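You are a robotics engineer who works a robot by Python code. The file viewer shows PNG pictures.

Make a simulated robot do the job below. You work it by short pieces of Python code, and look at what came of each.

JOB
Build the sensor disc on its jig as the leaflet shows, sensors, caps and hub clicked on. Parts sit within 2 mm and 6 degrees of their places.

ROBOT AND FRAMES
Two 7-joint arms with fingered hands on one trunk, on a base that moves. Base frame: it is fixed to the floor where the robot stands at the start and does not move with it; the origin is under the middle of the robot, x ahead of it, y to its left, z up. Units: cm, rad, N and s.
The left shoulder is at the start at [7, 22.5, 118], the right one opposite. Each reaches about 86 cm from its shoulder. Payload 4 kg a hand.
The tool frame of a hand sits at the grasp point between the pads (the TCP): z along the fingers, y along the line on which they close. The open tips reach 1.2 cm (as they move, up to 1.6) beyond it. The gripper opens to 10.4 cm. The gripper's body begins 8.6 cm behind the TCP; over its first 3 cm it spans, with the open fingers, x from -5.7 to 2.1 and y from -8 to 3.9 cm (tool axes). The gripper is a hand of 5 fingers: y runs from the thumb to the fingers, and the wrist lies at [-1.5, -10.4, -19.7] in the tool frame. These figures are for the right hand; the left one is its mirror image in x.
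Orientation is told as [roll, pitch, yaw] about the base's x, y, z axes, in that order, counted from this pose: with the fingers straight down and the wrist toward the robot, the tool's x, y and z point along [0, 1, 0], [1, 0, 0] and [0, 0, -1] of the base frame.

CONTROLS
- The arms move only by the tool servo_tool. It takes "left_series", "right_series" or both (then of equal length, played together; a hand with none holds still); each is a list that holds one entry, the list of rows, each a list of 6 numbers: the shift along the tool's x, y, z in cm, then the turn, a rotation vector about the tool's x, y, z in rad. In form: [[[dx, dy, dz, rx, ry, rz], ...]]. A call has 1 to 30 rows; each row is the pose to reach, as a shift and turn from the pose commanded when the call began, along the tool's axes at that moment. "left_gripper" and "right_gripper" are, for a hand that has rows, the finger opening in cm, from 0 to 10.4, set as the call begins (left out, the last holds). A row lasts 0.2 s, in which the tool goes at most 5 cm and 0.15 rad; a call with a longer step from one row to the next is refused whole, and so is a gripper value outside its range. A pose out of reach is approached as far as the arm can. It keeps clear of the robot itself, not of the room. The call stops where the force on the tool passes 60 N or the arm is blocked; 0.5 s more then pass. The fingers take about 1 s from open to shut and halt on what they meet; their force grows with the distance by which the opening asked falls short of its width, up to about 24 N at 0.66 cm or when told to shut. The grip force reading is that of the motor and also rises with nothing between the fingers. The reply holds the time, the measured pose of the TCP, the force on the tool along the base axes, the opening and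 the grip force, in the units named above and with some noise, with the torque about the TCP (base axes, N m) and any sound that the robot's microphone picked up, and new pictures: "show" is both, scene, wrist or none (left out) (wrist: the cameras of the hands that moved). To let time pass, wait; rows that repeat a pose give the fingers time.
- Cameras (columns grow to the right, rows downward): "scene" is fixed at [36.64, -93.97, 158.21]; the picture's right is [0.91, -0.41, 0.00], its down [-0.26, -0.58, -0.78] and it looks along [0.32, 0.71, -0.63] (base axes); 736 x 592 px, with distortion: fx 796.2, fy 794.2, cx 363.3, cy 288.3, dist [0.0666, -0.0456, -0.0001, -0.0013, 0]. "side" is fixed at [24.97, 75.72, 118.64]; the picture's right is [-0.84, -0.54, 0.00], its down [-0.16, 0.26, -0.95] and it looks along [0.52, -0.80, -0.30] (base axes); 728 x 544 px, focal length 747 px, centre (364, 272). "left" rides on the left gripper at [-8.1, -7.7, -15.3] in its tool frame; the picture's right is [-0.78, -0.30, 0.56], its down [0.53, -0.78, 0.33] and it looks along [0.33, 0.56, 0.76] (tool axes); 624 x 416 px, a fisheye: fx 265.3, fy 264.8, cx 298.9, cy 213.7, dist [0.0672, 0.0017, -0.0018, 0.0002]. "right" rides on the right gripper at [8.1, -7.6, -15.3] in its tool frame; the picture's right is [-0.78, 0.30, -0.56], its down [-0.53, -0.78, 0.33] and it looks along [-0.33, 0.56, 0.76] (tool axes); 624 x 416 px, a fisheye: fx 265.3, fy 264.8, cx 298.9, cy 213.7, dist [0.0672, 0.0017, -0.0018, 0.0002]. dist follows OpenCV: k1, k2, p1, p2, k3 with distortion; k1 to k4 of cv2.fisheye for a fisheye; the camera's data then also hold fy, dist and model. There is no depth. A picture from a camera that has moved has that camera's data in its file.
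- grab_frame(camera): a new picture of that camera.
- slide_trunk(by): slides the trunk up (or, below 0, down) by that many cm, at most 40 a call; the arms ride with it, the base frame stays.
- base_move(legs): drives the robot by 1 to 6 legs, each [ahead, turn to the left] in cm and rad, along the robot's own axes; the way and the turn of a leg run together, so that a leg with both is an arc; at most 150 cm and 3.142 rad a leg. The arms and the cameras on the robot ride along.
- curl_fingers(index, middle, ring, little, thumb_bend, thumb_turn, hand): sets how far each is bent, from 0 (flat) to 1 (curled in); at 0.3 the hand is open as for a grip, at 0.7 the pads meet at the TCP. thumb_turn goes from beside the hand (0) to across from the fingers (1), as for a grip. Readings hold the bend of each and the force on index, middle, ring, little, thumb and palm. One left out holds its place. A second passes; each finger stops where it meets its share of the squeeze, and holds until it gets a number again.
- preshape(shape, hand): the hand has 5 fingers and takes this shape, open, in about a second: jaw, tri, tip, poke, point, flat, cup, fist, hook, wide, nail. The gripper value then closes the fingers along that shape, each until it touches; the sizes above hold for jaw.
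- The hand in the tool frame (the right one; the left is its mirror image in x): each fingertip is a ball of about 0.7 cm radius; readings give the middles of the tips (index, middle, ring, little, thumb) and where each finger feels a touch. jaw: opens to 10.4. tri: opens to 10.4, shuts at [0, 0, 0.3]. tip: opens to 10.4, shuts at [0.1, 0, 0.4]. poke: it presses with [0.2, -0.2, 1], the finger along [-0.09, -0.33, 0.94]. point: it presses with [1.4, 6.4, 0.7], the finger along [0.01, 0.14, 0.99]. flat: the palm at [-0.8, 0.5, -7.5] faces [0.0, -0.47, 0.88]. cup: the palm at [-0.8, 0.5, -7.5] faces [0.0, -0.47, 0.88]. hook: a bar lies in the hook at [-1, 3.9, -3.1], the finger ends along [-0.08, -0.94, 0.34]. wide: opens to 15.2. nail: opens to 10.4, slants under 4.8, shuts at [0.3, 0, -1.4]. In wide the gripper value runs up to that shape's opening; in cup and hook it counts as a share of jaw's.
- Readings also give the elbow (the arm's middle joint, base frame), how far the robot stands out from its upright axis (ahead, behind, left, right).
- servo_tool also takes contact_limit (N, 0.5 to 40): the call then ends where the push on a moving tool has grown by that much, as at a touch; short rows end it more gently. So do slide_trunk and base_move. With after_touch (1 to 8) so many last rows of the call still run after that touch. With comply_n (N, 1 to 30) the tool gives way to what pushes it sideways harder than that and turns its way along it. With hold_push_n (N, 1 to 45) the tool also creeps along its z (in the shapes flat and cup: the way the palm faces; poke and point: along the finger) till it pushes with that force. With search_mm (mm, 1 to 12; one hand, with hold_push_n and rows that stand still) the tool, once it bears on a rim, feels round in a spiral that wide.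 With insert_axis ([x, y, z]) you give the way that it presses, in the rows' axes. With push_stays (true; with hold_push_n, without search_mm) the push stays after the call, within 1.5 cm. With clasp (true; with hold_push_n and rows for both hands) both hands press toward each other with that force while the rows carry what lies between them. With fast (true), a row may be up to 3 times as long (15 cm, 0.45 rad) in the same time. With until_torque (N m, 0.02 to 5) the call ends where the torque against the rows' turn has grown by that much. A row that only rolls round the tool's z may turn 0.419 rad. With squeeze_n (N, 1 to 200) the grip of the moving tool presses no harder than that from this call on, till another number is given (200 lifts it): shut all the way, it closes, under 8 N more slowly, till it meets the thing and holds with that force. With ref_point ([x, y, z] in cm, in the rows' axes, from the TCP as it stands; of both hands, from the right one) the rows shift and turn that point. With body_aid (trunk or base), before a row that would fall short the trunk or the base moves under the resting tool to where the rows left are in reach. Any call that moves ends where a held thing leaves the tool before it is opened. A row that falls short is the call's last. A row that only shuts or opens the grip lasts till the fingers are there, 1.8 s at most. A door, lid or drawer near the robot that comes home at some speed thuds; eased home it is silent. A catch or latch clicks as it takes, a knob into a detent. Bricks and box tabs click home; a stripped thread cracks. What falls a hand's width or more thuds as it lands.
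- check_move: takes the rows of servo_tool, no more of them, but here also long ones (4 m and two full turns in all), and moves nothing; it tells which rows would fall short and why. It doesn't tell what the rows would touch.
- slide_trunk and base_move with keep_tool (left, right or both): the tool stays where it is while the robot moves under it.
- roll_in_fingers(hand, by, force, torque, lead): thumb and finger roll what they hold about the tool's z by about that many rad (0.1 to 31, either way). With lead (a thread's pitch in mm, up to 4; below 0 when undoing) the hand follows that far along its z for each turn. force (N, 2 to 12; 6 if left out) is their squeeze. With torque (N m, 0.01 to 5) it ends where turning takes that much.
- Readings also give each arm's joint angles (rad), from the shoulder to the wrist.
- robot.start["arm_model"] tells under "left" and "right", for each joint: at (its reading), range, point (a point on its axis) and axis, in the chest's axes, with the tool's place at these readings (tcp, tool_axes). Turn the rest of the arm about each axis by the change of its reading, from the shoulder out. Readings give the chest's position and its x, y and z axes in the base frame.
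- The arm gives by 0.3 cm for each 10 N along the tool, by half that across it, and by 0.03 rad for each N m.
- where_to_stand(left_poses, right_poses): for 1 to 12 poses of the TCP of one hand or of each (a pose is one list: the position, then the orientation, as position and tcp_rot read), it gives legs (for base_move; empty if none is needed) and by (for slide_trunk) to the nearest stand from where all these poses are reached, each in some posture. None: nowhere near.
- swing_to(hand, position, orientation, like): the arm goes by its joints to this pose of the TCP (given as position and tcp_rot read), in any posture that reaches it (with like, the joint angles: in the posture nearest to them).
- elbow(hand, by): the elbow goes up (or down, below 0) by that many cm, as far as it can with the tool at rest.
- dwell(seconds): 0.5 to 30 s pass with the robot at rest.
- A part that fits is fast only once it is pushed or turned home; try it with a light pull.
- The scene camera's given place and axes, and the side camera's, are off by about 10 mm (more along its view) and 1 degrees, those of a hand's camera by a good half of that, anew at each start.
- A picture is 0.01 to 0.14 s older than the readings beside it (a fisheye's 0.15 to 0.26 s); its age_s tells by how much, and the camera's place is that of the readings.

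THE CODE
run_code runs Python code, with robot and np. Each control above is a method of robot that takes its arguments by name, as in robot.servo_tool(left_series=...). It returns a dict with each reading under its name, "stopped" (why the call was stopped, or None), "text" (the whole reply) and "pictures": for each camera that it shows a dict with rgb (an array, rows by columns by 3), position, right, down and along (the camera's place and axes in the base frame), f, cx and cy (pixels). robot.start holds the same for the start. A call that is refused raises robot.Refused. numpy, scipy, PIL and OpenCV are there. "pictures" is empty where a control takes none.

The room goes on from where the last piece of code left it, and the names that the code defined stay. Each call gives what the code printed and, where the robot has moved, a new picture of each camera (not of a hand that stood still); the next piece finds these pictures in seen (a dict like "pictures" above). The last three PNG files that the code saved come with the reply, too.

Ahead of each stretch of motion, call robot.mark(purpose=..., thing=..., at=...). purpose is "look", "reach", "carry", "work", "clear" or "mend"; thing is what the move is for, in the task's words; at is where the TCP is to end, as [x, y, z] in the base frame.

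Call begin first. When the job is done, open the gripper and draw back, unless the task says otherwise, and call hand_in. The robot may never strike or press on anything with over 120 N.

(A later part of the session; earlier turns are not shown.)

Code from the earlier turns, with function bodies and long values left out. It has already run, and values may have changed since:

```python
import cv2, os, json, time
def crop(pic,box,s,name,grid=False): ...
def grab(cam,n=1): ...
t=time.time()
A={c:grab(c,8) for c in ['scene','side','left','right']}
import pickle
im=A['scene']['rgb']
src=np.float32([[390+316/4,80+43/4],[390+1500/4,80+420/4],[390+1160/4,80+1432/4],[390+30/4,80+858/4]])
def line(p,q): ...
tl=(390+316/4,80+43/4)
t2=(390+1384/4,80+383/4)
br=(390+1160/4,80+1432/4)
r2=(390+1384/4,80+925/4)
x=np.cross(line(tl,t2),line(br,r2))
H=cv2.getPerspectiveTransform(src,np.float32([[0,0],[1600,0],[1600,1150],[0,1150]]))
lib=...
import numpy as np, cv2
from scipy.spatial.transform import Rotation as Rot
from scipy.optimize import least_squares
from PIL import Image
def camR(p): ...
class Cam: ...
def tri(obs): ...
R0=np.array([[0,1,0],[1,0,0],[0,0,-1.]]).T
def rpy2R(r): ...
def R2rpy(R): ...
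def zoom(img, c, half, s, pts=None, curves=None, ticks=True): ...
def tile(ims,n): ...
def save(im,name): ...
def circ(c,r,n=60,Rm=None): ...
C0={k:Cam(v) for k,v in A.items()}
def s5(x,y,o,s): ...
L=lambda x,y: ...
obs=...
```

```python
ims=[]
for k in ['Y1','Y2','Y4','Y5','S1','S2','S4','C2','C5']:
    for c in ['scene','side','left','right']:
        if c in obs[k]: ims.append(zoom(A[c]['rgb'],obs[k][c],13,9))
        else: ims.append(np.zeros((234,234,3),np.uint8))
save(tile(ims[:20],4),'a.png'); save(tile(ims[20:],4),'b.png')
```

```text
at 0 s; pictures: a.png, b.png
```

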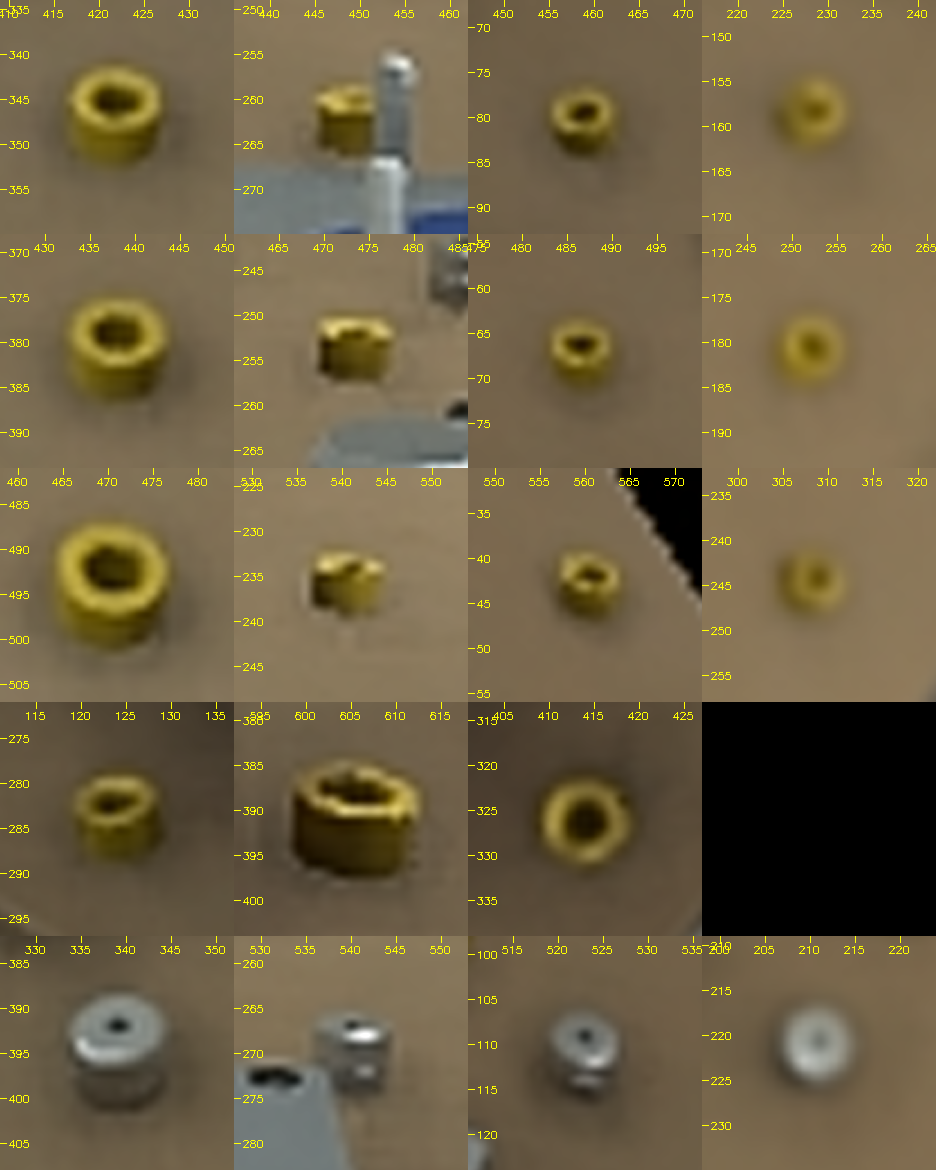

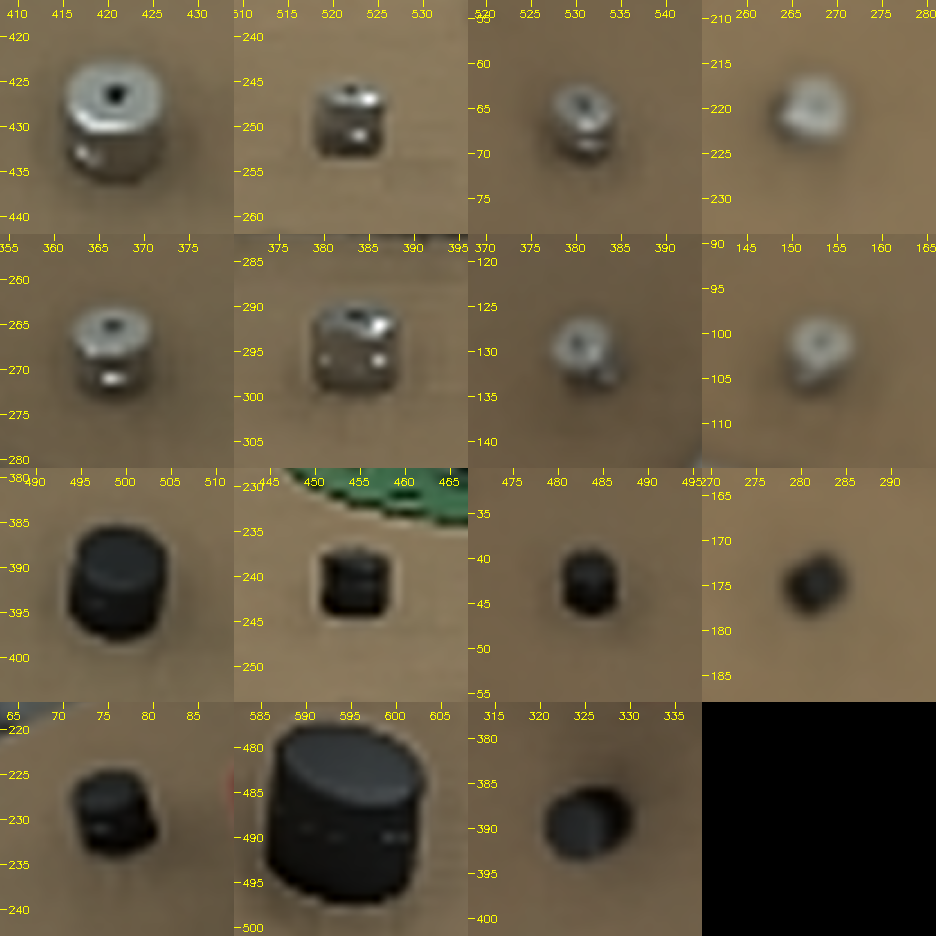

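```python
lib2=r'''
from scipy.special import ndtr
from scipy.spatial import ConvexHull
from scipy.ndimage import map_coordinates, gaussian_filter
def sdist(poly,G):
    h=ConvexHull(poly); E=h.equations
    return (G@E[:,:2].T+E[:,2]).max(1)
def cyl_polys(cam,X,r,h,rh,Rm=None):
    ax=np.array([0,0,1.]) if Rm is None else Rm[:,2]
    top=cam.proj(circ(X+ax*h,r,33,Rm)[:-1]); bot=cam.proj(circ(X,r,33,Rm)[:-1])
    hole=cam.proj(circ(X+ax*h,rh,25,Rm)[:-1]) if rh>0 else None
    return top,bot,hole
def fit_cyl(cam,img,X,r,h,rh,uv0=None,free_size=False,pad=2.5,maskfn=None):
    # X: centre of bottom. returns measured projection of mid point
    X=np.asarray(X,float); mid=cam.proj(X+[0,0,h/2])
    d0=np.zeros(2) if uv0 is None else np.asarray(uv0,float)-mid
    top,bot,hole=cyl_polys(cam,X,r,h,rh); al=np.vstack([top,bot])+d0
    lo=np.floor(al.min(0)-pad-1).astype(int); hi=np.ceil(al.max(0)+pad+1).astype(int)
    gx,gy=np.meshgrid(np.arange(lo[0],hi[0]+1),np.arange(lo[1],hi[1]+1)); G=np.stack([gx.ravel(),gy.ravel()],1).astype(float)
    k=sdist(al,G)<pad
    k&=(G[:,0]>=0)&(G[:,1]>=0)&(G[:,0]<img.shape[1])&(G[:,1]<img.shape[0])
    if maskfn is not None: k&=maskfn(G)
    G=G[k]; I=img[G[:,1].astype(int),G[:,0].astype(int)].astype(float)
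    sc=np.ptp(top[:,0])/2; ax=top.mean(0)-bot.mean(0); ax/=np.linalg.norm(ax)+1e-9; px=np.array([-ax[1],ax[0]])
    def res(p):
        rr,hh=(p[3],p[4]) if free_size else (r,h)
        top,bot,hole=cyl_polys(cam,X+[0,0,(h-hh)/2],rr,hh,rh)
        g=G-p[:2]; s=abs(p[2])+0.05
        sil=ndtr(-sdist(np.vstack([top,bot]),g)/s); tp=ndtr(-sdist(top,g)/s); ho=ndtr(-sdist(hole,g)/s) if hole is not None else 0*tp
        q=(g-mid)/sc; a=np.clip(q@px,-1,1); sh=np.exp(-np.maximum(sdist(bot,g),0)/(0.8*sc))
        B=[(1-sil),(1-sil)*q[:,0],(1-sil)*q[:,1],(1-sil)*sh,(sil-tp),(sil-tp)*a,tp-ho]
        if hole is not None: B.append(ho)
        B=np.stack(B,1); co=np.linalg.lstsq(B,I,rcond=None)[0]
        return (B@co-I).ravel()
    p0=[d0[0],d0[1],0.5]+([r,h] if free_size else [])
    o=least_squares(res,p0,loss='soft_l1',f_scale=8,diff_step=None,x_scale=[1,1,.3]+([.1,.1] if free_size else []),max_nfev=40)
    return mid+o.x[:2],o.x[2:],np.sqrt(np.mean(o.fun**2))
'''
open('lib2.py','w').write(lib2); exec(lib2)
dims={'Y':(0.7,0.8,0.35),'S':(0.65,1.1,0.12),'C':(0.65,1.1,0)}
m={}
for k,o in obs.items():
    X=tri([(C0[c],uv) for c,uv in o.items()]); r,h,rh=dims[k[0]]
    m[k]={}
    for c,uv in o.items():
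        a,b,e=fit_cyl(C0[c],A[c]['f32'],X-[0,0,h/2],r,h,rh,uv,free_size=True)
        m[k][c]=a
        print(k,c,a.round(2),(a-uv).round(2),b.round(2),round(e,1))
```

```text
Y1 scene [421.7  346.83] [-0.3  -0.17] [0.42 0.64 0.65] 6.9
Y1 side [448.49 262.75] [-0.11  0.55] [0.03 0.53 0.77] 17.6
Y1 left [458.97  80.69] [0.3  0.36] [0.47 0.62 0.67] 4.8
Y1 right [228.13 158.62] [-0.87 -0.38] [1.19 0.36 0.53] 4.4
Y2 scene [437.85 380.8 ] [-0.15 -0.2 ] [0.43 0.65 0.68] 6.1
Y2 side [473.24 253.98] [-0.16  0.38] [0.17 0.62 0.77] 7.7
Y2 left [486.61  67.49] [-0.06  0.49] [0.43 0.61 0.66] 4.9
Y2 right [251.82 181.04] [-1.18  0.04] [0.86 0.59 0.47] 2.9
Y3 scene [368.78 385.21] [-0.22  0.21] [0.4  0.65 0.69] 7.7
Y3 side [513.17 267.42] [-0.63  1.22] [0.21 0.35 1.13] 17.2
Y3 left [505.91  98.21] [0.24 0.88] [0.41 0.63 0.68] 5.4
Y3 right [220.16 203.84] [-0.84 -0.16] [1.08 0.47 0.71] 4.4
Y4 scene [470.13 494.  ] [-0.87  0.  ] [0.4  0.66 0.66] 7.5
Y4 side [540.45 236.  ] [-0.15  0.2 ] [0.16 0.63 0.8 ] 8.1
Y4 left [560.49  43.32] [0.15 0.65] [0.43 0.61 0.74] 5.9
Y4 right [308.01 244.49] [-0.99 -0.51] [0.85 0.54 0.61] 3.0
Y5 scene [124.03 283.96] [ 0.03 -0.04] [0.3  0.64 0.73] 8.1
Y5 side [605.23 391.35] [-0.17  0.35] [0.24 0.64 0.76] 13.7
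Y5 left [414.45 326.17] [ 0.45 -0.16] [0.45 0.69 0.82] 7.8
S1 scene [339.11 395.2 ] [0.11 0.2 ] [0.31 0.66 1.03] 11.1
S1 side [541.03 271.12] [0.83 1.32] [0.24 0.46 1.02] 14.3
S1 left [522.9  110.71] [-0.1   0.05] [0.37 0.64 0.71] 11.3
S1 right [210.52 221.12] [-0.48 -0.88] [1.46 0.59 0.41] 5.0
S2 scene [420.48 429.51] [-0.52  0.51] [0.24 0.66 1.05] 14.5
S2 side [521.79 249.71] [-0.01  0.51] [0.19 0.62 1.  ] 16.7
S2 left [530.62  66.99] [-0.04  0.66] [0.17 0.66 0.99] 9.8
S2 right [266.72 220.58] [-1.28 -0.42] [1.45 0.44 0.67] 4.5
S3 scene [461.88 408.45] [-0.12  0.45] [0.24 0.67 1.04] 16.8
S3 side [485.48 245.35] [-0.12  0.35] [0.06 0.61 1.05] 18.5
S3 left [504.57  53.45] [0.24 0.12] [0.09 0.7  1.04] 10.5
S3 right [274.27 194.94] [-0.73 -0.06] [1.31 0.3  0.85] 3.6
S4 scene [366.38 268.46] [-0.62  0.46] [0.25 0.67 1.02] 15.0
S4 side [383.49 295.01] [-0.01  0.51] [0.11 0.65 1.04] 17.4
S4 left [381.23 130.67] [0.23 0.33] [0.58 0.64 1.  ] 5.0
S4 right [152.87 102.67] [-0.13  0.67] [1.18 0.47 0.89] 3.2
S5 side [244.23 294.12] [0.23 0.12] [0.1  0.69 0.98] 20.6
S5 left [312.94 116.88] [0.6  0.55] [0.54 0.63 0.86] 6.0
S5 right [163.93  42.66] [-0.07 -0.34] [1.29 0.42 0.37] 4.2
C1 scene [392.08 369.41] [ 0.08 -0.59] [0.25 0.65 1.03] 5.4
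C1 left [486.58  89.38] [-0.09  0.04] [0.27 0.65 1.02] 4.1
C1 right [224.43 184.35] [-0.57 -0.65] [0.65 0.59 0.93] 2.8
C2 scene [499.09 391.73] [ 0.09 -0.27] [-0.21  0.64  0.99] 4.8
C2 side [454.47 240.87] [0.07 0.27] [0.2  0.62 1.04] 7.2
C2 left [483.51  42.75] [0.18 0.08] [0.29 0.64 1.  ] 4.0
C2 right [281.65 174.95] [-0.35 -0.05] [0.73 0.59 0.89] 2.0
C3 scene [409.21 237.65] [ 0.21 -0.35] [0.2  0.65 1.04] 11.7
C3 left [344.1  117.07] [0.1  0.07] [0.49 0.64 0.99] 3.0
C3 right [165.08  68.98] [ 0.08 -0.02] [0.61 0.59 0.93] 2.4
C4 scene [275.34 141.93] [-0.66 -0.07] [0.22 0.64 1.  ] 4.3
C4 side [126.85 426.07] [-0.15  0.07] [0.15 0.63 1.04] 6.5
C4 left [226.92 237.7 ] [-0.08  0.03] [0.61 0.65 0.85] 7.7
C5 scene [ 75.59 229.4 ] [-0.41 -0.6 ] [0.29 0.62 1.04] 5.3
C5 side [594.16 487.32] [-0.84 -0.68] [-0.17  0.63  1.03] 6.8
C5 left [325.33 389.42] [0.33 0.42] [0.35 0.63 1.13] 3.8
at 0 s; pictures: none, as the robot has not moved
```

```python
dims={'Y':(0.65,0.72,0.33),'S':(0.66,1.03,0.12),'C':(0.645,1.03,0)}
bad={('Y1','side'),('Y3','side'),('S1','side'),('C4','left')}
for k,o in obs.items():
    X=tri([(C0[c],uv) for c,uv in o.items()]); r,h,rh=dims[k[0]]
    for c,uv in o.items():
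        if (k,c) in bad: m[k].pop(c,None); continue
        m[k][c]=fit_cyl(C0[c],A[c]['f32'],X-[0,0,h/2],r,h,rh,uv)[0]
cams=['scene','side','left','right']
keys=list(m)
def unpack(p):
    C={c:C0[c].moved(p[6*i:6*i+6]) for i,c in enumerate(cams)}
    zt=p[24]; XY={k:p[25+2*i:27+2*i] for i,k in enumerate(keys)}
    return C,zt,XY
def res(p):
    C,zt,XY=unpack(p); r=[]
    for k in keys:
        for c,uv in m[k].items(): r+=list((C[c].proj([*XY[k],zt+dims[k[0]][1]/2])-uv)/(0.15 if c!='right' else 0.25))
    for i,c in enumerate(cams):
        s=1 if i<2 else 0.55
        r+=list(p[6*i:6*i+3]/(0.010*s))+list(p[6*i+3:6*i+6]/(np.array([0.6,0.6,0.9])*s))
    return np.array(r)
p0=np.r_[np.zeros(24),83.8,np.concatenate([tri([(C0[c],uv) for c,uv in obs[k].items()])[:2] for k in keys])]
o=least_squares(res,p0,loss='soft_l1')
C1,zt,XY=unpack(o.x); print(zt); print(o.x[:24].reshape(4,6))
cov=np.linalg.inv(o.jac.T@o.jac); print(np.sqrt(np.diag(cov))[24:29])
for k in keys: print(k,XY[k],{c:(C1[c].proj([*XY[k],zt+dims[k[0]][1]/2])-uv).round(2) for c,uv in m[k].items()})
save(tile([zoom(A['scene']['rgb'],(320,315),55,7),zoom(A['side']['rgb'],(480,280),55,7),zoom(A['left']['rgb'],(447,140),55,7),zoom(A['right']['rgb'],(150,158),55,7)],2),'a.png')
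```

```text
83.91581647832902
[[ 0.006 -0.004  0.013 -0.13   0.433  0.406]
 [-0.003 -0.006 -0.002 -0.549 -0.321 -0.646]
 [ 0.002  0.002 -0.007  0.009 -0.249  0.583]
 [-0.     0.003 -0.01  -0.013  0.27  -1.193]]
[0.497 0.44  0.316 0.435 0.332]
Y1 [ 75.409 -25.304] {'scene': array([0.06, 0.12]), 'left': array([-0.05,  0.11]), 'right': array([-0.18, -0.02])}
Y2 [ 74.306 -31.796] {'scene': array([-0.02,  0.03]), 'side': array([-0.01,  0.05]), 'left': array([ 0.01, -0.02]), 'right': array([ 0.04, -0.16])}
Y3 [ 65.983 -28.743] {'scene': array([0.1 , 0.05]), 'left': array([-0.01,  0.12]), 'right': array([-0.23,  0.06])}
Y4 [ 69.108 -48.652] {'scene': array([0.01, 0.09]), 'side': array([-0.11,  0.1 ]), 'left': array([-0.06,  0.07]), 'right': array([-0.14,  0.29])}
Y5 [41.996  5.719] {'scene': array([0.04, 0.12]), 'side': array([-0.03,  0.24]), 'left': array([ 0.02, -0.  ])}
S1 [ 61.82  -28.843] {'scene': array([0.01, 0.01]), 'left': array([0.  , 0.04]), 'right': array([ 0.05, -0.04])}
S2 [ 68.44 -38.16] {'scene': array([-0.04, -0.04]), 'side': array([0.15, 0.02]), 'left': array([-0.05, -0.14]), 'right': array([ 0.17, -0.2 ])}
S3 [ 74.619 -37.32 ] {'scene': array([-0.07, -0.07]), 'side': array([ 0.09, -0.22]), 'left': array([-0.03, -0.22]), 'right': array([ 0.14, -0.07])}
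S4 [75.918 -6.379] {'scene': array([-0.  , -0.17]), 'side': array([-0.03, -0.07]), 'left': array([0.11, 0.03]), 'right': array([-0.01,  0.15])}
S5 [92.147  3.982] {'side': array([0.01, 0.13]), 'left': array([ 0.02, -0.07]), 'right': array([ 0.  , -0.11])}
C1 [ 69.869 -27.542] {'scene': array([ 0.  , -0.11]), 'left': array([ 0.06, -0.03]), 'right': array([0.01, 0.11])}
C2 [ 80.263 -36.843] {'scene': array([-0.06, -0.02]), 'side': array([-0.03, -0.11]), 'left': array([ 0.04, -0.06]), 'right': array([ 0.11, -0.04])}
C3 [85.454 -1.981] {'scene': array([ 0.04, -0.01]), 'left': array([0.  , 0.06]), 'right': array([-0.01,  0.09])}
C4 [76.868 37.123] {'scene': array([-0.01,  0.09]), 'side': array([-0.02, -0.  ])}
C5 [37.869 23.254] {'scene': array([-0.05, -0.12]), 'side': array([ 0.02, -0.1 ]), 'left': array([-0.06, -0.  ])}
at 0 s; pictures: a.png
```

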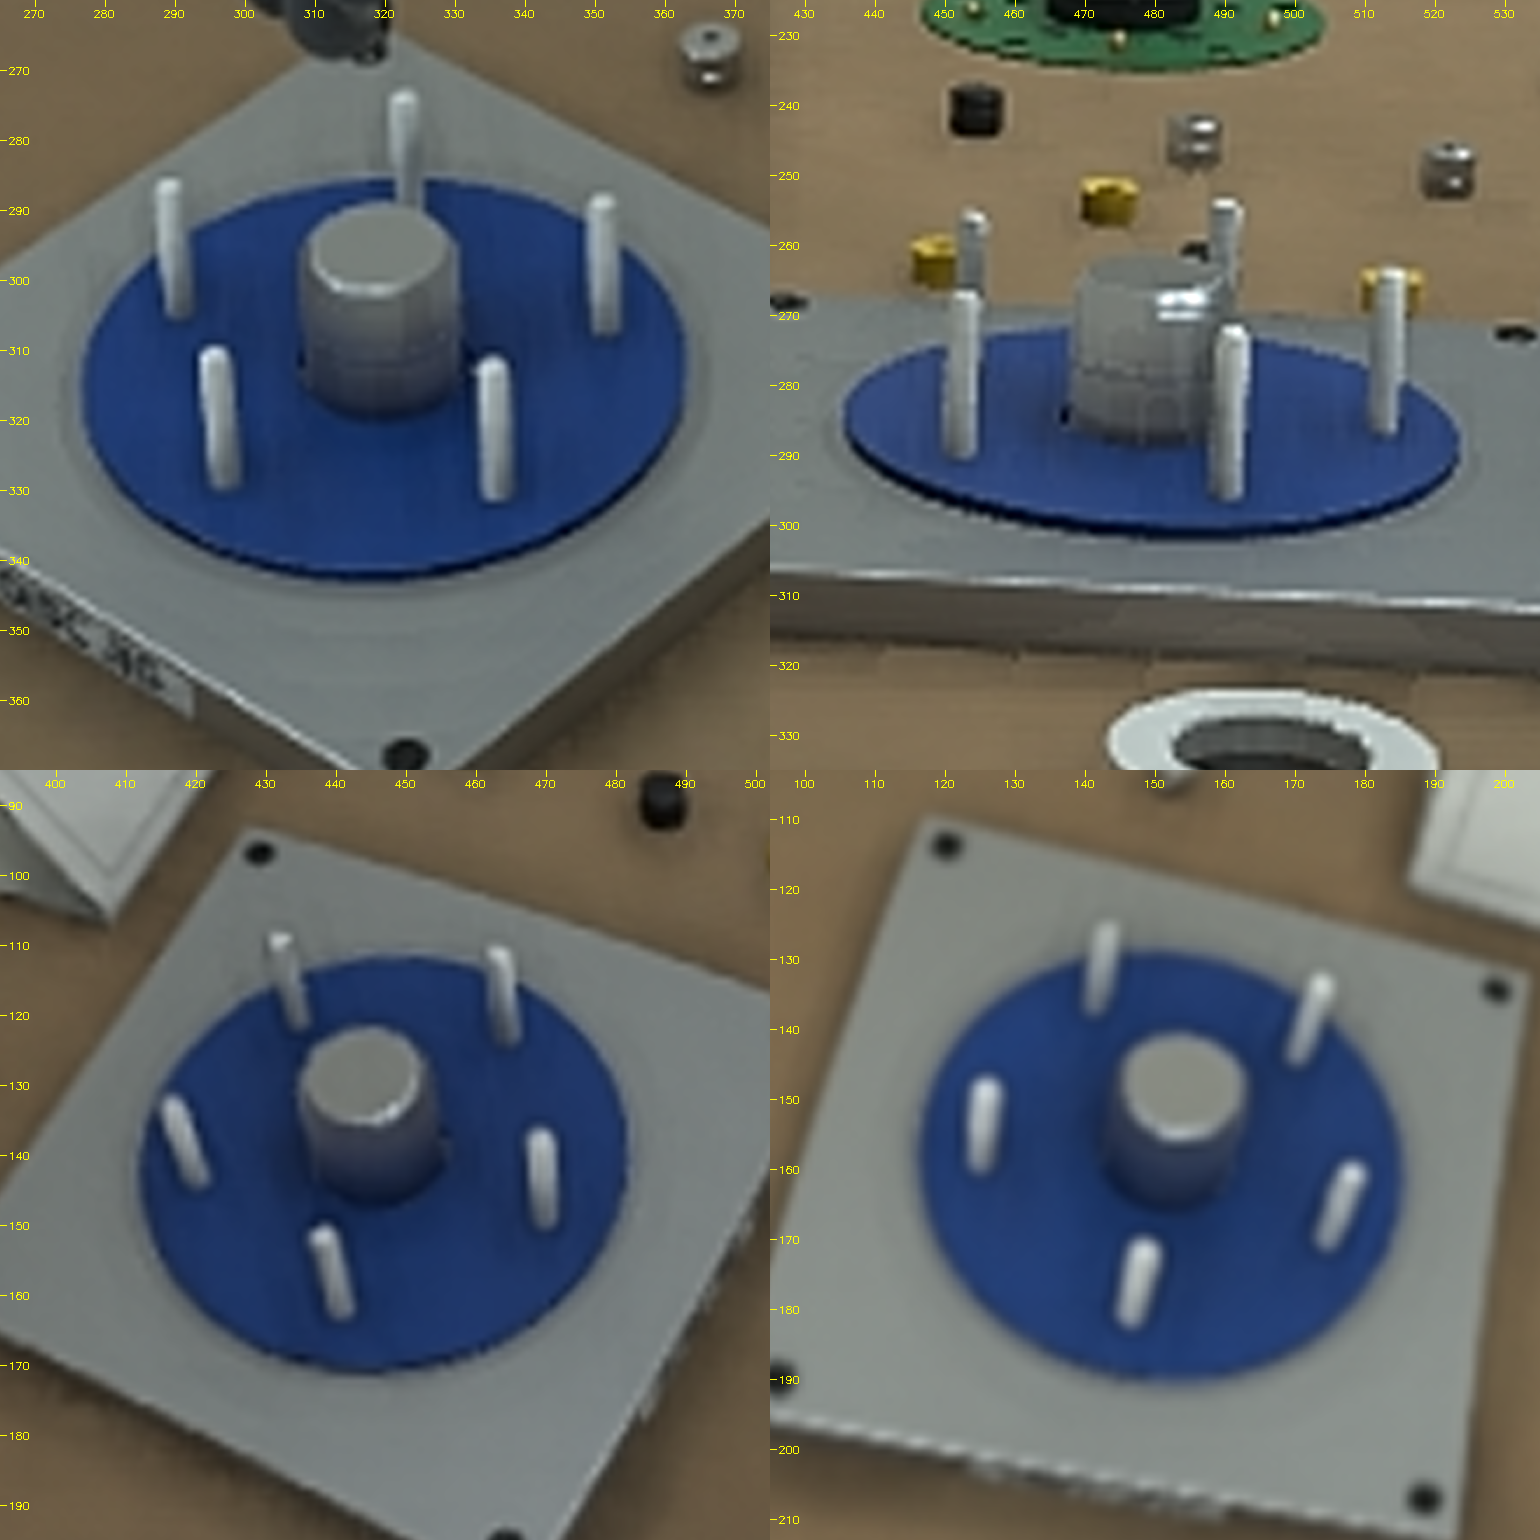

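```python
def T(o,C=None):
    C=C or C1
    X=tri([(C[c],uv) for c,uv in o.items()]); return X,{c:(C[c].proj(X)-uv).round(1) for c,uv in o.items()}
tops=[{'scene':(296,310.5),'side':(513.8,263.5),'left':(469.3,137.5),'right':(148.5,171.8)},
{'scene':(335.5,312),'side':(490,254),'left':(463.5,111.5),'right':(178.2,160.5)},
{'scene':(351,289),'side':(454,255.5),'left':(432,109.3),'right':(173.8,133.7)},
{'scene':(322.7,274),'side':(453,267),'left':(416.7,132.7),'right':(143.3,126.3)},
{'scene':(289,286.5),'side':(491.2,272),'left':(438.2,151.5),'right':(126,148.6)}]
bots=[{'scene':(297.2,328.5),'side':(512.7,286.3),'left':(469.8,148.8),'right':(146.5,181)},
{'scene':(336,330),'left':(464.7,123),'right':(174.7,169.8)},
{'scene':(351.6,306.5),'left':(434.5,120.6),'right':(170.5,143.5)},
{'side':(452.2,289.7),'left':(420.2,143.3),'right':(141.5,136.7)},
{'scene':(290.6,304.3),'side':(490.2,295.7),'left':(440.8,161.7),'right':(125,159)}]
PT=[];PB=[]
for t_,b_ in zip(tops,bots):
    a=T(t_);b=T(b_);print(a,b);PT.append(a[0]);PB.append(b[0])
PT=np.array(PT);PB=np.array(PB); J=(PT.mean(0)+PB.mean(0))/2
print(J,PT.mean(0),PB.mean(0)); print(np.linalg.norm((PT+PB)[:,:2]/2-J[:2],axis=1),np.degrees(np.arctan2(*((PT+PB)[:,:2]/2-J[:2]).T[::-1])))
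print('post',T({'scene':(319.3,295.3),'side':(479.3,264),'left':(443.8,128.5),'right':(154,148.2)}))
print('hub',T({'scene':(226.5,270.5),'side':(497,332.5),'left':(400.8,228.3),'right':(49.5,146)}))
print('ring',T({'side':(303.8,315.5),'left':(310.5,170),'right':(97.7,52)}))
print('cover',T({'side':(262.3,405.3),'left':(258,250.5)}))
print('board',T({'scene':(570,454),'side':(475.7,222.3),'left':(515,14.5)}))
sc=C1['scene'];sd=C1['side']
tb=np.array([sc.onz(np.array(u,float),zt) for u in [(28,240),(252,127),(616,591),(560,591),(736,395)]]+[sd.onz(np.array(u,float),zt) for u in [(51,483),(686,541),(555,217),(305,213)]]); print(tb)
print('leaf',T({'scene':(397.5,294.5),'side':(402.5,279),'left':(408,106.5),'right':(186.5,119.3)}),T({'scene':(680,438),'side':(422,213),'right':(344.5,170)}),T({'scene':(469,90.7),'side':(297,95.5)}),T({'side':(346,79),'right':(407,74)}))
print('tray',[sd.onz(np.array(u,float),zt+3).round(1) for u in [(406,343),(571,353),(587,433),(385,418)]],T({'side':(406,343),'left':(331.5,230.5),'scene':(243,219)}))
```

```text
(array([ 61.122, -16.132,  88.92 ]), {'scene': array([-0.3, -0. ]), 'side': array([0. , 0.2]), 'left': array([-0.1, -0.2]), 'right': array([0.1, 0. ])}) (array([ 61.096, -16.105,  85.682]), {'scene': array([-0.2,  0. ]), 'side': array([-0.2, -0.1]), 'left': array([0.1, 0.1]), 'right': array([ 0., -0.])})
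(array([ 65.757, -18.685,  88.898]), {'scene': array([-0.2,  0.2]), 'side': array([0. , 0.1]), 'left': array([-0.4, -0.4]), 'right': array([-0.1,  0.3])}) (array([ 65.742, -18.703,  85.732]), {'scene': array([0., 0.]), 'left': array([-0.1, -0.1]), 'right': array([-0.1,  0.1])})
(array([ 69.638, -15.091,  88.928]), {'scene': array([ 0. , -0.1]), 'side': array([0.1, 0.1]), 'left': array([-0.1, -0.1]), 'right': array([-0. ,  0.1])}) (array([ 69.7  , -15.046,  85.716]), {'scene': array([ 0.2, -0.1]), 'left': array([0.1, 0. ]), 'right': array([-0.1,  0.1])})
(array([ 67.387, -10.281,  88.901]), {'scene': array([-0. ,  0.1]), 'side': array([0.1, 0.1]), 'left': array([-0., -0.]), 'right': array([ 0. , -0.1])}) (array([ 67.402, -10.25 ,  85.704]), {'side': array([-0.2, -0.1]), 'left': array([ 0.1, -0. ]), 'right': array([-0.1,  0.1])})
(array([ 62.126, -10.891,  88.938]), {'scene': array([ 0.1, -0.2]), 'side': array([0. , 0.2]), 'left': array([ 0.1, -0.2]), 'right': array([-0.1,  0.2])}) (array([ 62.109, -10.879,  85.692]), {'scene': array([-0. , -0.1]), 'side': array([-0.2, -0.2]), 'left': array([-0. ,  0.2]), 'right': array([0.1, 0.2])})
[ 65.208 -14.206  87.311] [ 65.206 -14.216  88.917] [ 65.21  -14.196  85.705]
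[4.523 4.52  4.543 4.507 4.536] [-154.989  -83.118  -10.938   60.974  132.938]
post (array([ 65.281, -14.198,  88.647]), {'scene': array([0., 0.]), 'side': array([0.4, 0.1]), 'left': array([-0.3, -0.1]), 'right': array([ 0.1, -0. ])})
hub (array([56.166,  0.572, 85.723]), {'scene': array([-0.6, -0. ]), 'side': array([-0.2,  0.1]), 'left': array([-0.3, -0.5]), 'right': array([0.2, 0.4])})
ring (array([76.947,  9.955, 86.328]), {'side': array([1.3, 1.2]), 'left': array([-1. , -0.8]), 'right': array([-0. ,  0.2])})
cover (array([68.066, 28.247, 85.121]), {'side': array([0.5, 0.5]), 'left': array([-0.2, -0.2])})
board (array([ 81.963, -49.051,  84.927]), {'scene': array([-0.4,  0.4]), 'side': array([-0.1, -0. ]), 'left': array([-0.1, -0.2])})
[[ 30.599  24.184  83.916]
 [ 75.069  45.834  83.916]
 [ 76.451 -64.395  83.916]
 [ 71.437 -62.117  83.916]
 [106.811 -49.259  83.916]
 [ 75.447  46.147  83.916]
 [ 30.46   25.519  83.916]
 [ 72.279 -65.319  83.916]
 [115.9   -40.902  83.916]]
leaf (array([ 77.365, -13.843,  84.36 ]), {'scene': array([-0.6, -0.3]), 'side': array([-0.7,  0.2]), 'left': array([ 0.1, -0.6]), 'right': array([-0. ,  0.6])}) (array([ 95.237, -52.087,  84.442]), {'scene': array([-0.9,  0.3]), 'side': array([-0.8, -0.3]), 'right': array([0.2, 0.4])}) (array([ 90.988,  -7.526, 110.545]), {'scene': array([-0.,  0.]), 'side': array([-0., -0.])}) (array([109.106, -46.002, 110.278]), {'side': array([-0.1, -0.2]), 'right': array([-0.1,  0.1])})
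tray [array([62.1, 11.4, 86.9]), array([46.3,  4.2, 86.9]), array([39.8, 19.6, 86.9]), array([55.4, 26.7, 86.9])] (array([62.194, 11.019, 86.702]), {'side': array([1. , 0.5]), 'left': array([-1.2, -1. ]), 'scene': array([-0.6,  0.8])})
at 0 s; pictures: none, as the robot has not moved
```

```python
lib3=r'''
def mkarm(am):
    d={k:np.array(am[k],float) for k in ['at','range','point','axis','tcp','tool_axes']}
    d['axis']/=np.linalg.norm(d['axis'],axis=1,keepdims=True); return d
def rotm(a,t):
    K=np.array([[0,-a[2],a[1]],[a[2],0,-a[0]],[-a[1],a[0],0]]); return np.eye(3)+np.sin(t)*K+(1-np.cos(t))*K@K
def fk(arm,q,full=False):
    R=np.eye(3);t=np.zeros(3);pts=[];axs=[]
    for i in range(7):
        pts.append(R@arm['point'][i]+t); axs.append(R@arm['axis'][i])
        Ri=rotm(arm['axis'][i],q[i]-arm['at'][i]); ti=arm['point'][i]-Ri@arm['point'][i]
        t=R@ti+t; R=R@Ri
    p=R@arm['tcp']+t; Rt=R@arm['tool_axes'].T
    return (p,Rt,np.array(pts),np.array(axs)) if full else (p,Rt)
def ik(arm,p,R,q0,it=60,marg=0.05):
    q=np.array(q0,float); lo=arm['range'][:,0]+marg; hi=arm['range'][:,1]-marg; q=np.clip(q,lo,hi)
    for i in range(it):
        pc,Rc,pts,axs=fk(arm,q,True)
        e=np.r_[(p-pc),20*Rot.from_matrix(R@Rc.T).as_rotvec()]
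        if np.linalg.norm(e)<0.02: break
        Jm=np.vstack([np.cross(axs,pc-pts).T,20*axs.T])
        act=np.ones(7)
        for k in range(3):
            Ja=Jm*act; dq=Ja.T@np.linalg.solve(Ja@Ja.T+2*np.eye(6),e)
            b=((q<=lo+1e-6)&(dq<0))|((q>=hi-1e-6)&(dq>0))
            if not b.any(): break
            act[b]=0
        dq*=min(1,0.3/(np.abs(dq).max()+1e-9)); q=np.clip(q+dq,lo,hi)
    return q,np.linalg.norm(e)
def Rz(a): return Rot.from_euler('z',a).as_matrix()
'''
open('lib3.py','w').write(lib3); exec(lib3)
ARM={h:mkarm(robot.start['arm_model'][h]) for h in ['left','right']}
TH=np.arctan2(41.8,90.3); print(TH)
def dt(p): return (Rz(-TH)@np.r_[p[:2],0])[:2]
def xy(d,t): return (Rz(TH)@np.array([d,t,0]))[:2]
OB={k:np.array(v) for k,v in XY.items()}; OB.update(J=J[:2],hub=np.array([56.17,.57]),ring=np.array([76.95,9.95]),cover=np.array([68.07,28.25]),board=np.array([81.96,-49.05]))
for k,v in OB.items(): print(k,dt(v).round(1),end='; ')
print()
def yawrange(hand,P,stand,zc,q0=None,pitch=0):
    d,t,hd=stand; c=np.r_[xy(d,t),zc]; Rb=Rz(hd); out=''
    for yw in np.arange(-90,91,15):
        R=Rz(TH+np.radians(yw))@rpy2R([0,pitch,0])
        q,e=ik(ARM[hand],Rb.T@(P-c),Rb.T@R,ARM[hand]['at'] if q0 is None else q0)
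        out+=('#' if e<0.1 else '.') if yw!=0 else ('0' if e<0.1 else '_')
    return out
for zc in [118,110]:
  for st in [(7,-36,TH),(4,-40,TH)]:
    print(zc,st)
    print('R',[(k,yawrange('right',np.r_[OB[k],84.5],st,zc)) for k in ['J','Y1','Y3','Y4','S1','board','S4','C3','S5']])
    print('L',[(k,yawrange('left',np.r_[OB[k],84.5],st,zc)) for k in ['J','Y5','C5','C4','S5','S4','C3','ring','cover','hub']])
```

```text
0.43353081854614417
Y1 [ 57.8 -54.6]; Y2 [ 54.1 -60.1]; Y3 [ 47.8 -53.8]; Y4 [ 42.3 -73.2]; Y5 [ 40.5 -12.5]; S1 [ 44.  -52.1]; S2 [ 46.1 -63.4]; S3 [ 52.  -65.2]; S4 [ 66.2 -37.7]; S5 [ 85.3 -35.1]; C1 [ 51.8 -54.3]; C2 [ 57.4 -67.2]; C3 [ 76.7 -37.7]; C4 [85.4  1.4]; C5 [44.1  5.2]; J [ 53.2 -40.3]; hub [ 51.2 -23.1]; ring [ 74.  -23.3]; cover [73.6 -3. ]; board [ 53.8 -78.9]; 
118 (7, -36, np.float64(0.43353081854614417))
R [('J', '......_......'), ('Y1', '......_.##...'), ('Y3', '......_######'), ('Y4', '.#####0######'), ('S1', '......_.#####'), ('board', '######0#####.'), ('S4', '......_......'), ('C3', '......_......'), ('S5', '......_......')]
L [('J', '######0#####.'), ('Y5', '####.._...#..'), ('C5', '######0######'), ('C4', '......_##....'), ('S5', '......_......'), ('S4', '######0######'), ('C3', '..####0###...'), ('ring', '######0######'), ('cover', '.#####0######'), ('hub', '######0#####.')]
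118 (4, -40, np.float64(0.43353081854614417))
R [('J', '......_......'), ('Y1', '......_......'), ('Y3', '......_...#..'), ('Y4', '.#####0######'), ('S1', '......_......'), ('board', '.#####0####..'), ('S4', '......_......'), ('C3', '......_......'), ('S5', '......_......')]
L [('J', '######0######'), ('Y5', '######_..###.'), ('C5', '######0######'), ('C4', '......_......'), ('S5', '......_......'), ('S4', '######0######'), ('C3', '..####0##....'), ('ring', '.#####0#####.'), ('cover', '...###0######'), ('hub', '######0######')]
110 (7, -36, np.float64(0.43353081854614417))
R [('J', '......_......'), ('Y1', '.....#0######'), ('Y3', '......_.#####'), ('Y4', '##...._######'), ('S1', '......_...###'), ('board', '######0######'), ('S4', '......_......'), ('C3', '......_......'), ('S5', '......_......')]
L [('J', '######0######'), ('Y5', '###..._......'), ('C5', '######0######'), ('C4', '......0###...'), ('S5', '......_......'), ('S4', '######0######'), ('C3', '.#####0###...'), ('ring', '######0######'), ('cover', '.#####0######'), ('hub', '######0#####.')]
110 (4, -40, np.float64(0.43353081854614417))
R [('J', '......_......'), ('Y1', '......_#####.'), ('Y3', '......0######'), ('Y4', '###..._######'), ('S1', '......_.#####'), ('board', '######0######'), ('S4', '......_......'), ('C3', '......_......'), ('S5', '......_......')]
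L [('J', '######0######'), ('Y5', '####.._....#.'), ('C5', '######0######'), ('C4', '......_......'), ('S5', '......_......'), ('S4', '######0######'), ('C3', '..####0###...'), ('ring', '.#####0######'), ('cover', '..####0######'), ('hub', '######0######')]
at 0 s; pictures: none, as the robot has not moved
```

```python
rng=np.random.default_rng(0)
def sols(hand,P,R,stand,zc,n=40):
    d,t,hd=stand; c=np.r_[xy(d,t),zc]; Rb=Rz(hd); arm=ARM[hand]; out=[]
    for i in range(n):
        q0=rng.uniform(arm['range'][:,0],arm['range'][:,1])
        q,e=ik(arm,Rb.T@(P-c),Rb.T@R,q0,it=80,marg=0.02)
        if e<0.1:
            mg=np.minimum(q-arm['range'][:,0],arm['range'][:,1]-q).min()
            out.append((mg,q,fk(arm,q,True)[2][3]))
    out.sort(key=lambda a:-a[0]); return out
for hand in ['right','left']:
  for yw in [-45,0,45]:
    s=sols(hand,np.r_[OB['J'],87],Rz(TH+np.radians(yw))@R0,(7,-36,TH),118)
    print(hand,yw,len(s))
    for a in s[:1]+s[3:20:4]: print('  ',round(a[0],2),a[1].round(2),a[2].round(0))
```

```text
right -45 11
   0.29 [ 1.91 -0.01 -2.28  1.88  1.36 -1.36  2.67] [ 39. -21.  10.]
   0.05 [ 1.35  0.25 -1.7   1.88 -2.27  1.95 -0.76] [ 39. -29.  -7.]
   0.02 [ 0.21 -0.38 -0.53  1.88  2.23  1.92 -2.25] [ 15.  -9. -29.]
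right 0 24
   0.41 [ 1.43  0.48 -1.82  2.11  0.66 -1.47  1.77] [ 37. -36.  -5.]
   0.41 [ 1.6   0.43 -1.99  2.11 -2.42  1.36 -1.24] [ 38. -35.   0.]
   0.3 [ 1.86  0.28 -2.27  2.11  0.8  -1.15  2.13] [ 38. -30.   8.]
   0.2 [ 1.95  0.2  -2.37  2.11  0.82 -1.06  2.23] [ 38. -28.  11.]
   0.07 [ 0.1  -0.33 -0.39  2.11 -0.47 -1.66  0.14] [ 12. -11. -31.]
   0.02 [ 0.08 -0.38 -0.36  2.11 -0.5  -1.64  0.09] [ 11. -10. -30.]
right 45 18
   0.44 [ 0.48  0.37 -0.65  2.07  0.61 -1.51  0.12] [ 23. -33. -27.]
   0.44 [ 1.66  0.63 -2.06  2.07  0.81 -0.71  1.04] [ 35. -41.   2.]
   0.44 [ 1.5   0.68 -1.87  2.07 -2.3   0.82 -2.24] [ 34. -42.  -2.]
   0.44 [ 1.61  0.65 -2.    2.07 -2.32  0.75 -2.14] [ 34. -41.   0.]
   0.03 [ 0.2  -0.37 -0.09  2.07  0.06 -1.8  -0.68] [ 15. -10. -30.]
left -45 15
   0.57 [ 1.07  0.43 -1.39  1.95  0.73 -1.19  0.71] [ 34.  35. -14.]
   0.57 [ 1.48  0.42 -1.84  1.95  0.81 -0.91  1.04] [38. 34. -3.]
   0.3 [ 1.86  0.23 -2.26  1.95 -2.38  0.61 -1.67] [39. 29.  8.]
   0.22 [ 1.93  0.17 -2.35  1.95 -2.44  0.54 -1.53] [38. 27. 10.]
left 0 13
   0.55 [ 1.63  0.14 -1.99  1.92  0.83 -1.38  1.98] [40. 25.  1.]
   0.44 [ 1.44  0.21 -1.8   1.92 -2.42  1.52 -1.31] [39. 27. -5.]
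   0.19 [ 0.85  0.18 -1.23  1.92  0.26 -1.82  1.29] [ 32.  26. -21.]
   0.04 [ 0.92  0.2  -1.3   1.92 -2.82  1.8  -1.78] [ 33.  27. -19.]
left 45 5
   0.29 [ 1.69 -0.11 -2.03  1.64  1.29 -1.63  2.57] [39. 17.  3.]
   0.05 [ 1.35 -0.01 -1.7   1.64 -2.22  1.96 -0.74] [39. 20. -7.]
at 0 s; pictures: none, as the robot has not moved
```

```python
print('castor',dt(sd.onz(np.array([676,438.]),0)), 'cab floor r',dt(C1['right'].onz(np.array([343,372.]),5)))
print('legs',dt(sc.onz(np.array([160,545.]),0)),dt(C1['right'].onz(np.array([228,287.]),0)), 'base edge',[np.linalg.norm(sc.onz(np.array(u,float),25)[:2]) for u in [(110,580),(60,520)]])
QR=np.array([1.5,0.55,-1.9,2.08,0.75,-1.1,1.4])
def best(hand,P,R,stand,zc):
    d,t,hd=stand; c=np.r_[xy(d,t),zc]; Rb=Rz(hd); arm=ARM[hand]; b=(-1,None)
    for q0 in [QR,QR+[-.5,0,.6,0,0,0,-.5],QR+[.2,-.3,-.2,-1,0,0,0]]:
        q,e=ik(arm,Rb.T@(P-c),Rb.T@R,q0,it=50,marg=0.1)
        if e<0.1:
            mg=np.minimum(q-arm['range'][:,0],arm['range'][:,1]-q).min()
            if mg>b[0]: b=(mg,q)
    return b
def row(hand,k,st,zc,z=84.5):
    s=''
    for yw in range(-90,91,15):
        mg,q=best(hand,np.r_[OB[k],z],Rz(TH+np.radians(yw))@R0,st,zc)
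        s+=('.' if mg<0 else str(min(9,int(mg*10))))+('|' if yw in(-15,0) else '')
    return f'{k}:{s}'
for st in [(6,-30,0.1),(5,-32,0.22),(6,-36,TH)]:
  for zc in [118]:
    print(st,zc)
    print(' R',*[row('right',k,st,zc) for k in ['J','Y1','Y3','Y4','S1','board','Y5']])
    print(' L',*[row('left',k,st,zc) for k in ['J','Y5','C5','C4','S5','S4','C3','ring','cover','hub']])
```

```text
castor [ -10.86 -155.67] cab floor r [  -9.034 -153.392]
legs [42.091  3.81 ] [ 42.111 -85.724] base edge [np.float64(26.76834592987073), np.float64(26.40940777608961)]
(6, -30, 0.1) 118
 R J:112345|6|667877 Y1:234667|7|889987 Y3:113443|4|445678 Y4:344334|4|567886 S1:112332|2|334567 board:457688|9|999754 Y5:......|.|..1111
 L J:655444|5|3211.. Y5:1.....|.|...... C5:454321|.|.....1 C4:...168|9|99774. S5:...567|7|63.... S4:999887|7|543211 C3:689998|7|7653.. ring:899998|7|765421 cover:678999|8|876543 hub:432111|1|121...
(5, -32, 0.22) 118
 R J:112345|6|667788 Y1:124566|6|788997 Y3:112433|3|345578 Y4:233223|3|456787 S1:.11322|2|223456 board:456677|8|999864 Y5:......|.|.11222
 L J:766555|5|4211.. Y5:21....|.|...... C5:555432|1|1..112 C4:.....4|6|7652.. S5:.....3|2|...... S4:899997|7|653211 C3:.57777|6|543... ring:799999|8|765432 cover:479999|9|977553 hub:543221|2|2321..
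(6, -36, np.float64(0.43353081854614417)) 118
 R J:.11235|4|445567 Y1:123454|4|556789 Y3:.11221|1|122345 Y4:211..1|1|234556 S1:..111.|.|.11234 board:345555|5|678776 Y5:......|.|.12233
 L J:876666|5|43111. Y5:3211..|.|...... C5:666543|2|211222 C4:......|.|...... S5:......|.|...... S4:677776|6|54321. C3:..4454|4|32.... ring:268999|8|77653. cover:..6899|9|977654 hub:654332|2|33211.
at 0 s; pictures: none, as the robot has not moved
```

```python
lib4=r'''
def edge_pts(img,uv,nrm,w=2.0,pol=0,minq=4,ch=None):
    s=np.arange(-w-1,w+1.01,0.25); P=uv[:,None,:]+s[None,:,None]*nrm[:,None,:]
    tg=np.stack([-nrm[:,1],nrm[:,0]],1); V=0
    for a in (-0.7,0,0.7):
        Q=P+a*tg[:,None,:]
        V=V+np.stack([map_coordinates(img[...,c],[Q[...,1],Q[...,0]],order=1,mode='nearest') for c in range(img.shape[2])],-1)/3
    if ch is not None: V=(V@np.asarray(ch,float))[...,None]
    D=V[:,4:]-V[:,:-4]; sm=s[2:-2]
    g=np.linalg.norm(D,axis=-1) if pol==0 else pol*D.mean(-1)
    out=[];ok=[]
    for i in range(len(uv)):
        j=np.argmax(g[i]); good=(1<j<len(sm)-2) and g[i,j]>minq
        if good:
            lo=max(j-3,0);hi=min(j+4,len(sm)); ww=np.maximum(g[i,lo:hi]-0.5*g[i,j],0); x=(sm[lo:hi]*ww).sum()/ww.sum()
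        else: x=0
        out.append(uv[i]+x*nrm[i]); ok.append(good)
    return np.array(out),np.array(ok)
def circ_at(c,r,a,Rm=None):
    v=np.stack([r*np.cos(a),r*np.sin(a),0*a],-1)
    return np.asarray(c,float)+(v if Rm is None else v@Rm.T)
def circ_edges(cam,img,c,r,part='all',n=72,Rm=None,lim=70,**kw):
    a=np.linspace(0,2*np.pi,n,endpoint=False); v=cam.t-np.asarray(c); v=v if Rm is None else Rm.T@v; a0=np.arctan2(v[1],v[0]); da=np.abs((a-a0+np.pi)%(2*np.pi)-np.pi)
    if part=='near': a=a[da<np.radians(lim)]
    if part=='far': a=a[da>np.pi-np.radians(lim)]
    uv=cam.proj(circ_at(c,r,a,Rm)); t=cam.proj(circ_at(c,r,a+0.01,Rm))-uv; t/=np.linalg.norm(t,axis=1,keepdims=True); nr=np.stack([t[:,1],-t[:,0]],1)
    nr*=np.sign(((uv-cam.proj(c))*nr).sum(1))[:,None]
    e,ok=edge_pts(img,uv,nr,**kw); ok&=(e[:,0]>1)&(e[:,1]>1)&(e[:,0]<img.shape[1]-2)&(e[:,1]<img.shape[0]-2)
    return a[ok],e[ok],nr[ok]
def fit_round(views,xy,circs,ws=(2.5,1.5,1.25),fix=()):
    # views: list of (cam,img); circs: list of [r,z,part,opts]
    p=np.r_[xy,np.array([c[:2] for c in circs],float).ravel()]; pi=p.copy()
    for w in ws:
        E=[]
        for cam,img in views:
            for j,c in enumerate(circs):
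                E.append((cam,j,*circ_edges(cam,img,[p[0],p[1],p[3+2*j]],p[2+2*j],c[2],w=w,**(c[3] if len(c)>3 else {}))))
        sg=np.ones(len(p))*0.3; sg[list(fix)]=1e-4
        def res(p): return np.concatenate([((cam.proj(circ_at([p[0],p[1],p[3+2*j]],p[2+2*j],a))-e)*n).sum(1) for cam,j,a,e,n in E]+[(p-pi)/sg*0.3])
        o=least_squares(res,p,loss='cauchy',f_scale=0.3); p=o.x
    return p,np.median(np.abs(o.fun))
'''
open('lib4.py','w').write(lib4); exec(lib4)
V=lambda *cs:[(C1[c],A[c]['f32']) for c in cs]
def show_round(p,cs,half,s):
    ims=[]
    for c in cs:
        cv=[C1[c].proj(circ([p[0],p[1],z],r)) for r,z in p[2:].reshape(-1,2)]
        ims.append(zoom(A[c]['rgb'],C1[c].proj([p[0],p[1],p[3]]),half,s,curves=cv))
    return ims
ring,e=fit_round(V('side','left','right','scene'),OB['ring'],[[6.9,86.3,'all'],[6.9,zt,'near'],[5.5,zt,'far']]); print('ring',ring,e)
cover,e=fit_round(V('side','left'),OB['cover'],[[5.9,zt+.2,'far',{'lim':100}],[5.9,zt,'near'],[2.0,zt+1.2,'all'],[1.6,zt+1.2,'all'],[2,zt+.2,'near']]); print('cover',cover,e)
board,e=fit_round(V('side','left','scene'),OB['board'],[[5.4,zt+.15,'far',{'lim':100}],[5.4,zt,'near'],[2.1,zt+1.0,'far'],[2.1,zt+.15,'near'],[1.65,zt,'far']]); print('board',board,e)
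hub,e=fit_round(V('side','left','scene','right'),OB['hub'],[[2.75,85.75,'all'],[1.6,85.75,'all'],[2.75,zt,'near']]); print('hub',hub,e)
base,e=fit_round(V('side','left','scene','right'),OB['J'],[[6,85.7,'far',{'lim':100}],[6,85.5,'near']]); print('base',base,e)
save(tile(show_round(ring,['side','scene'],(65,45),6)+show_round(cover,['side'],(65,45),6)+show_round(board,['scene'],(65,45),6)+show_round(hub,['side'],(32,22),12)+show_round(hub,['left'],(32,22),12),2),'a.png')
```

```text
ring [77.112 10.045  7.151 86.652  7.048 84.021  5.65  84.187] 0.18667840825985624
cover [68.058 28.397  6.023 84.227  6.014 83.903  1.625 85.268  1.626 85.277  1.958 84.215] 0.15092155297717824
board [ 82.024 -49.06    5.38   84.013   5.392  83.854   2.131  84.946   2.101  84.062   1.637  83.956] 0.09793259416020952
hub [56.175  0.606  2.719 85.788  1.629 85.755  2.568 83.849] 0.1627458197952475
base [ 65.218 -14.191   6.016  85.618   6.03   85.326] 0.09417396374061765
at 0 s; pictures: a.png
```

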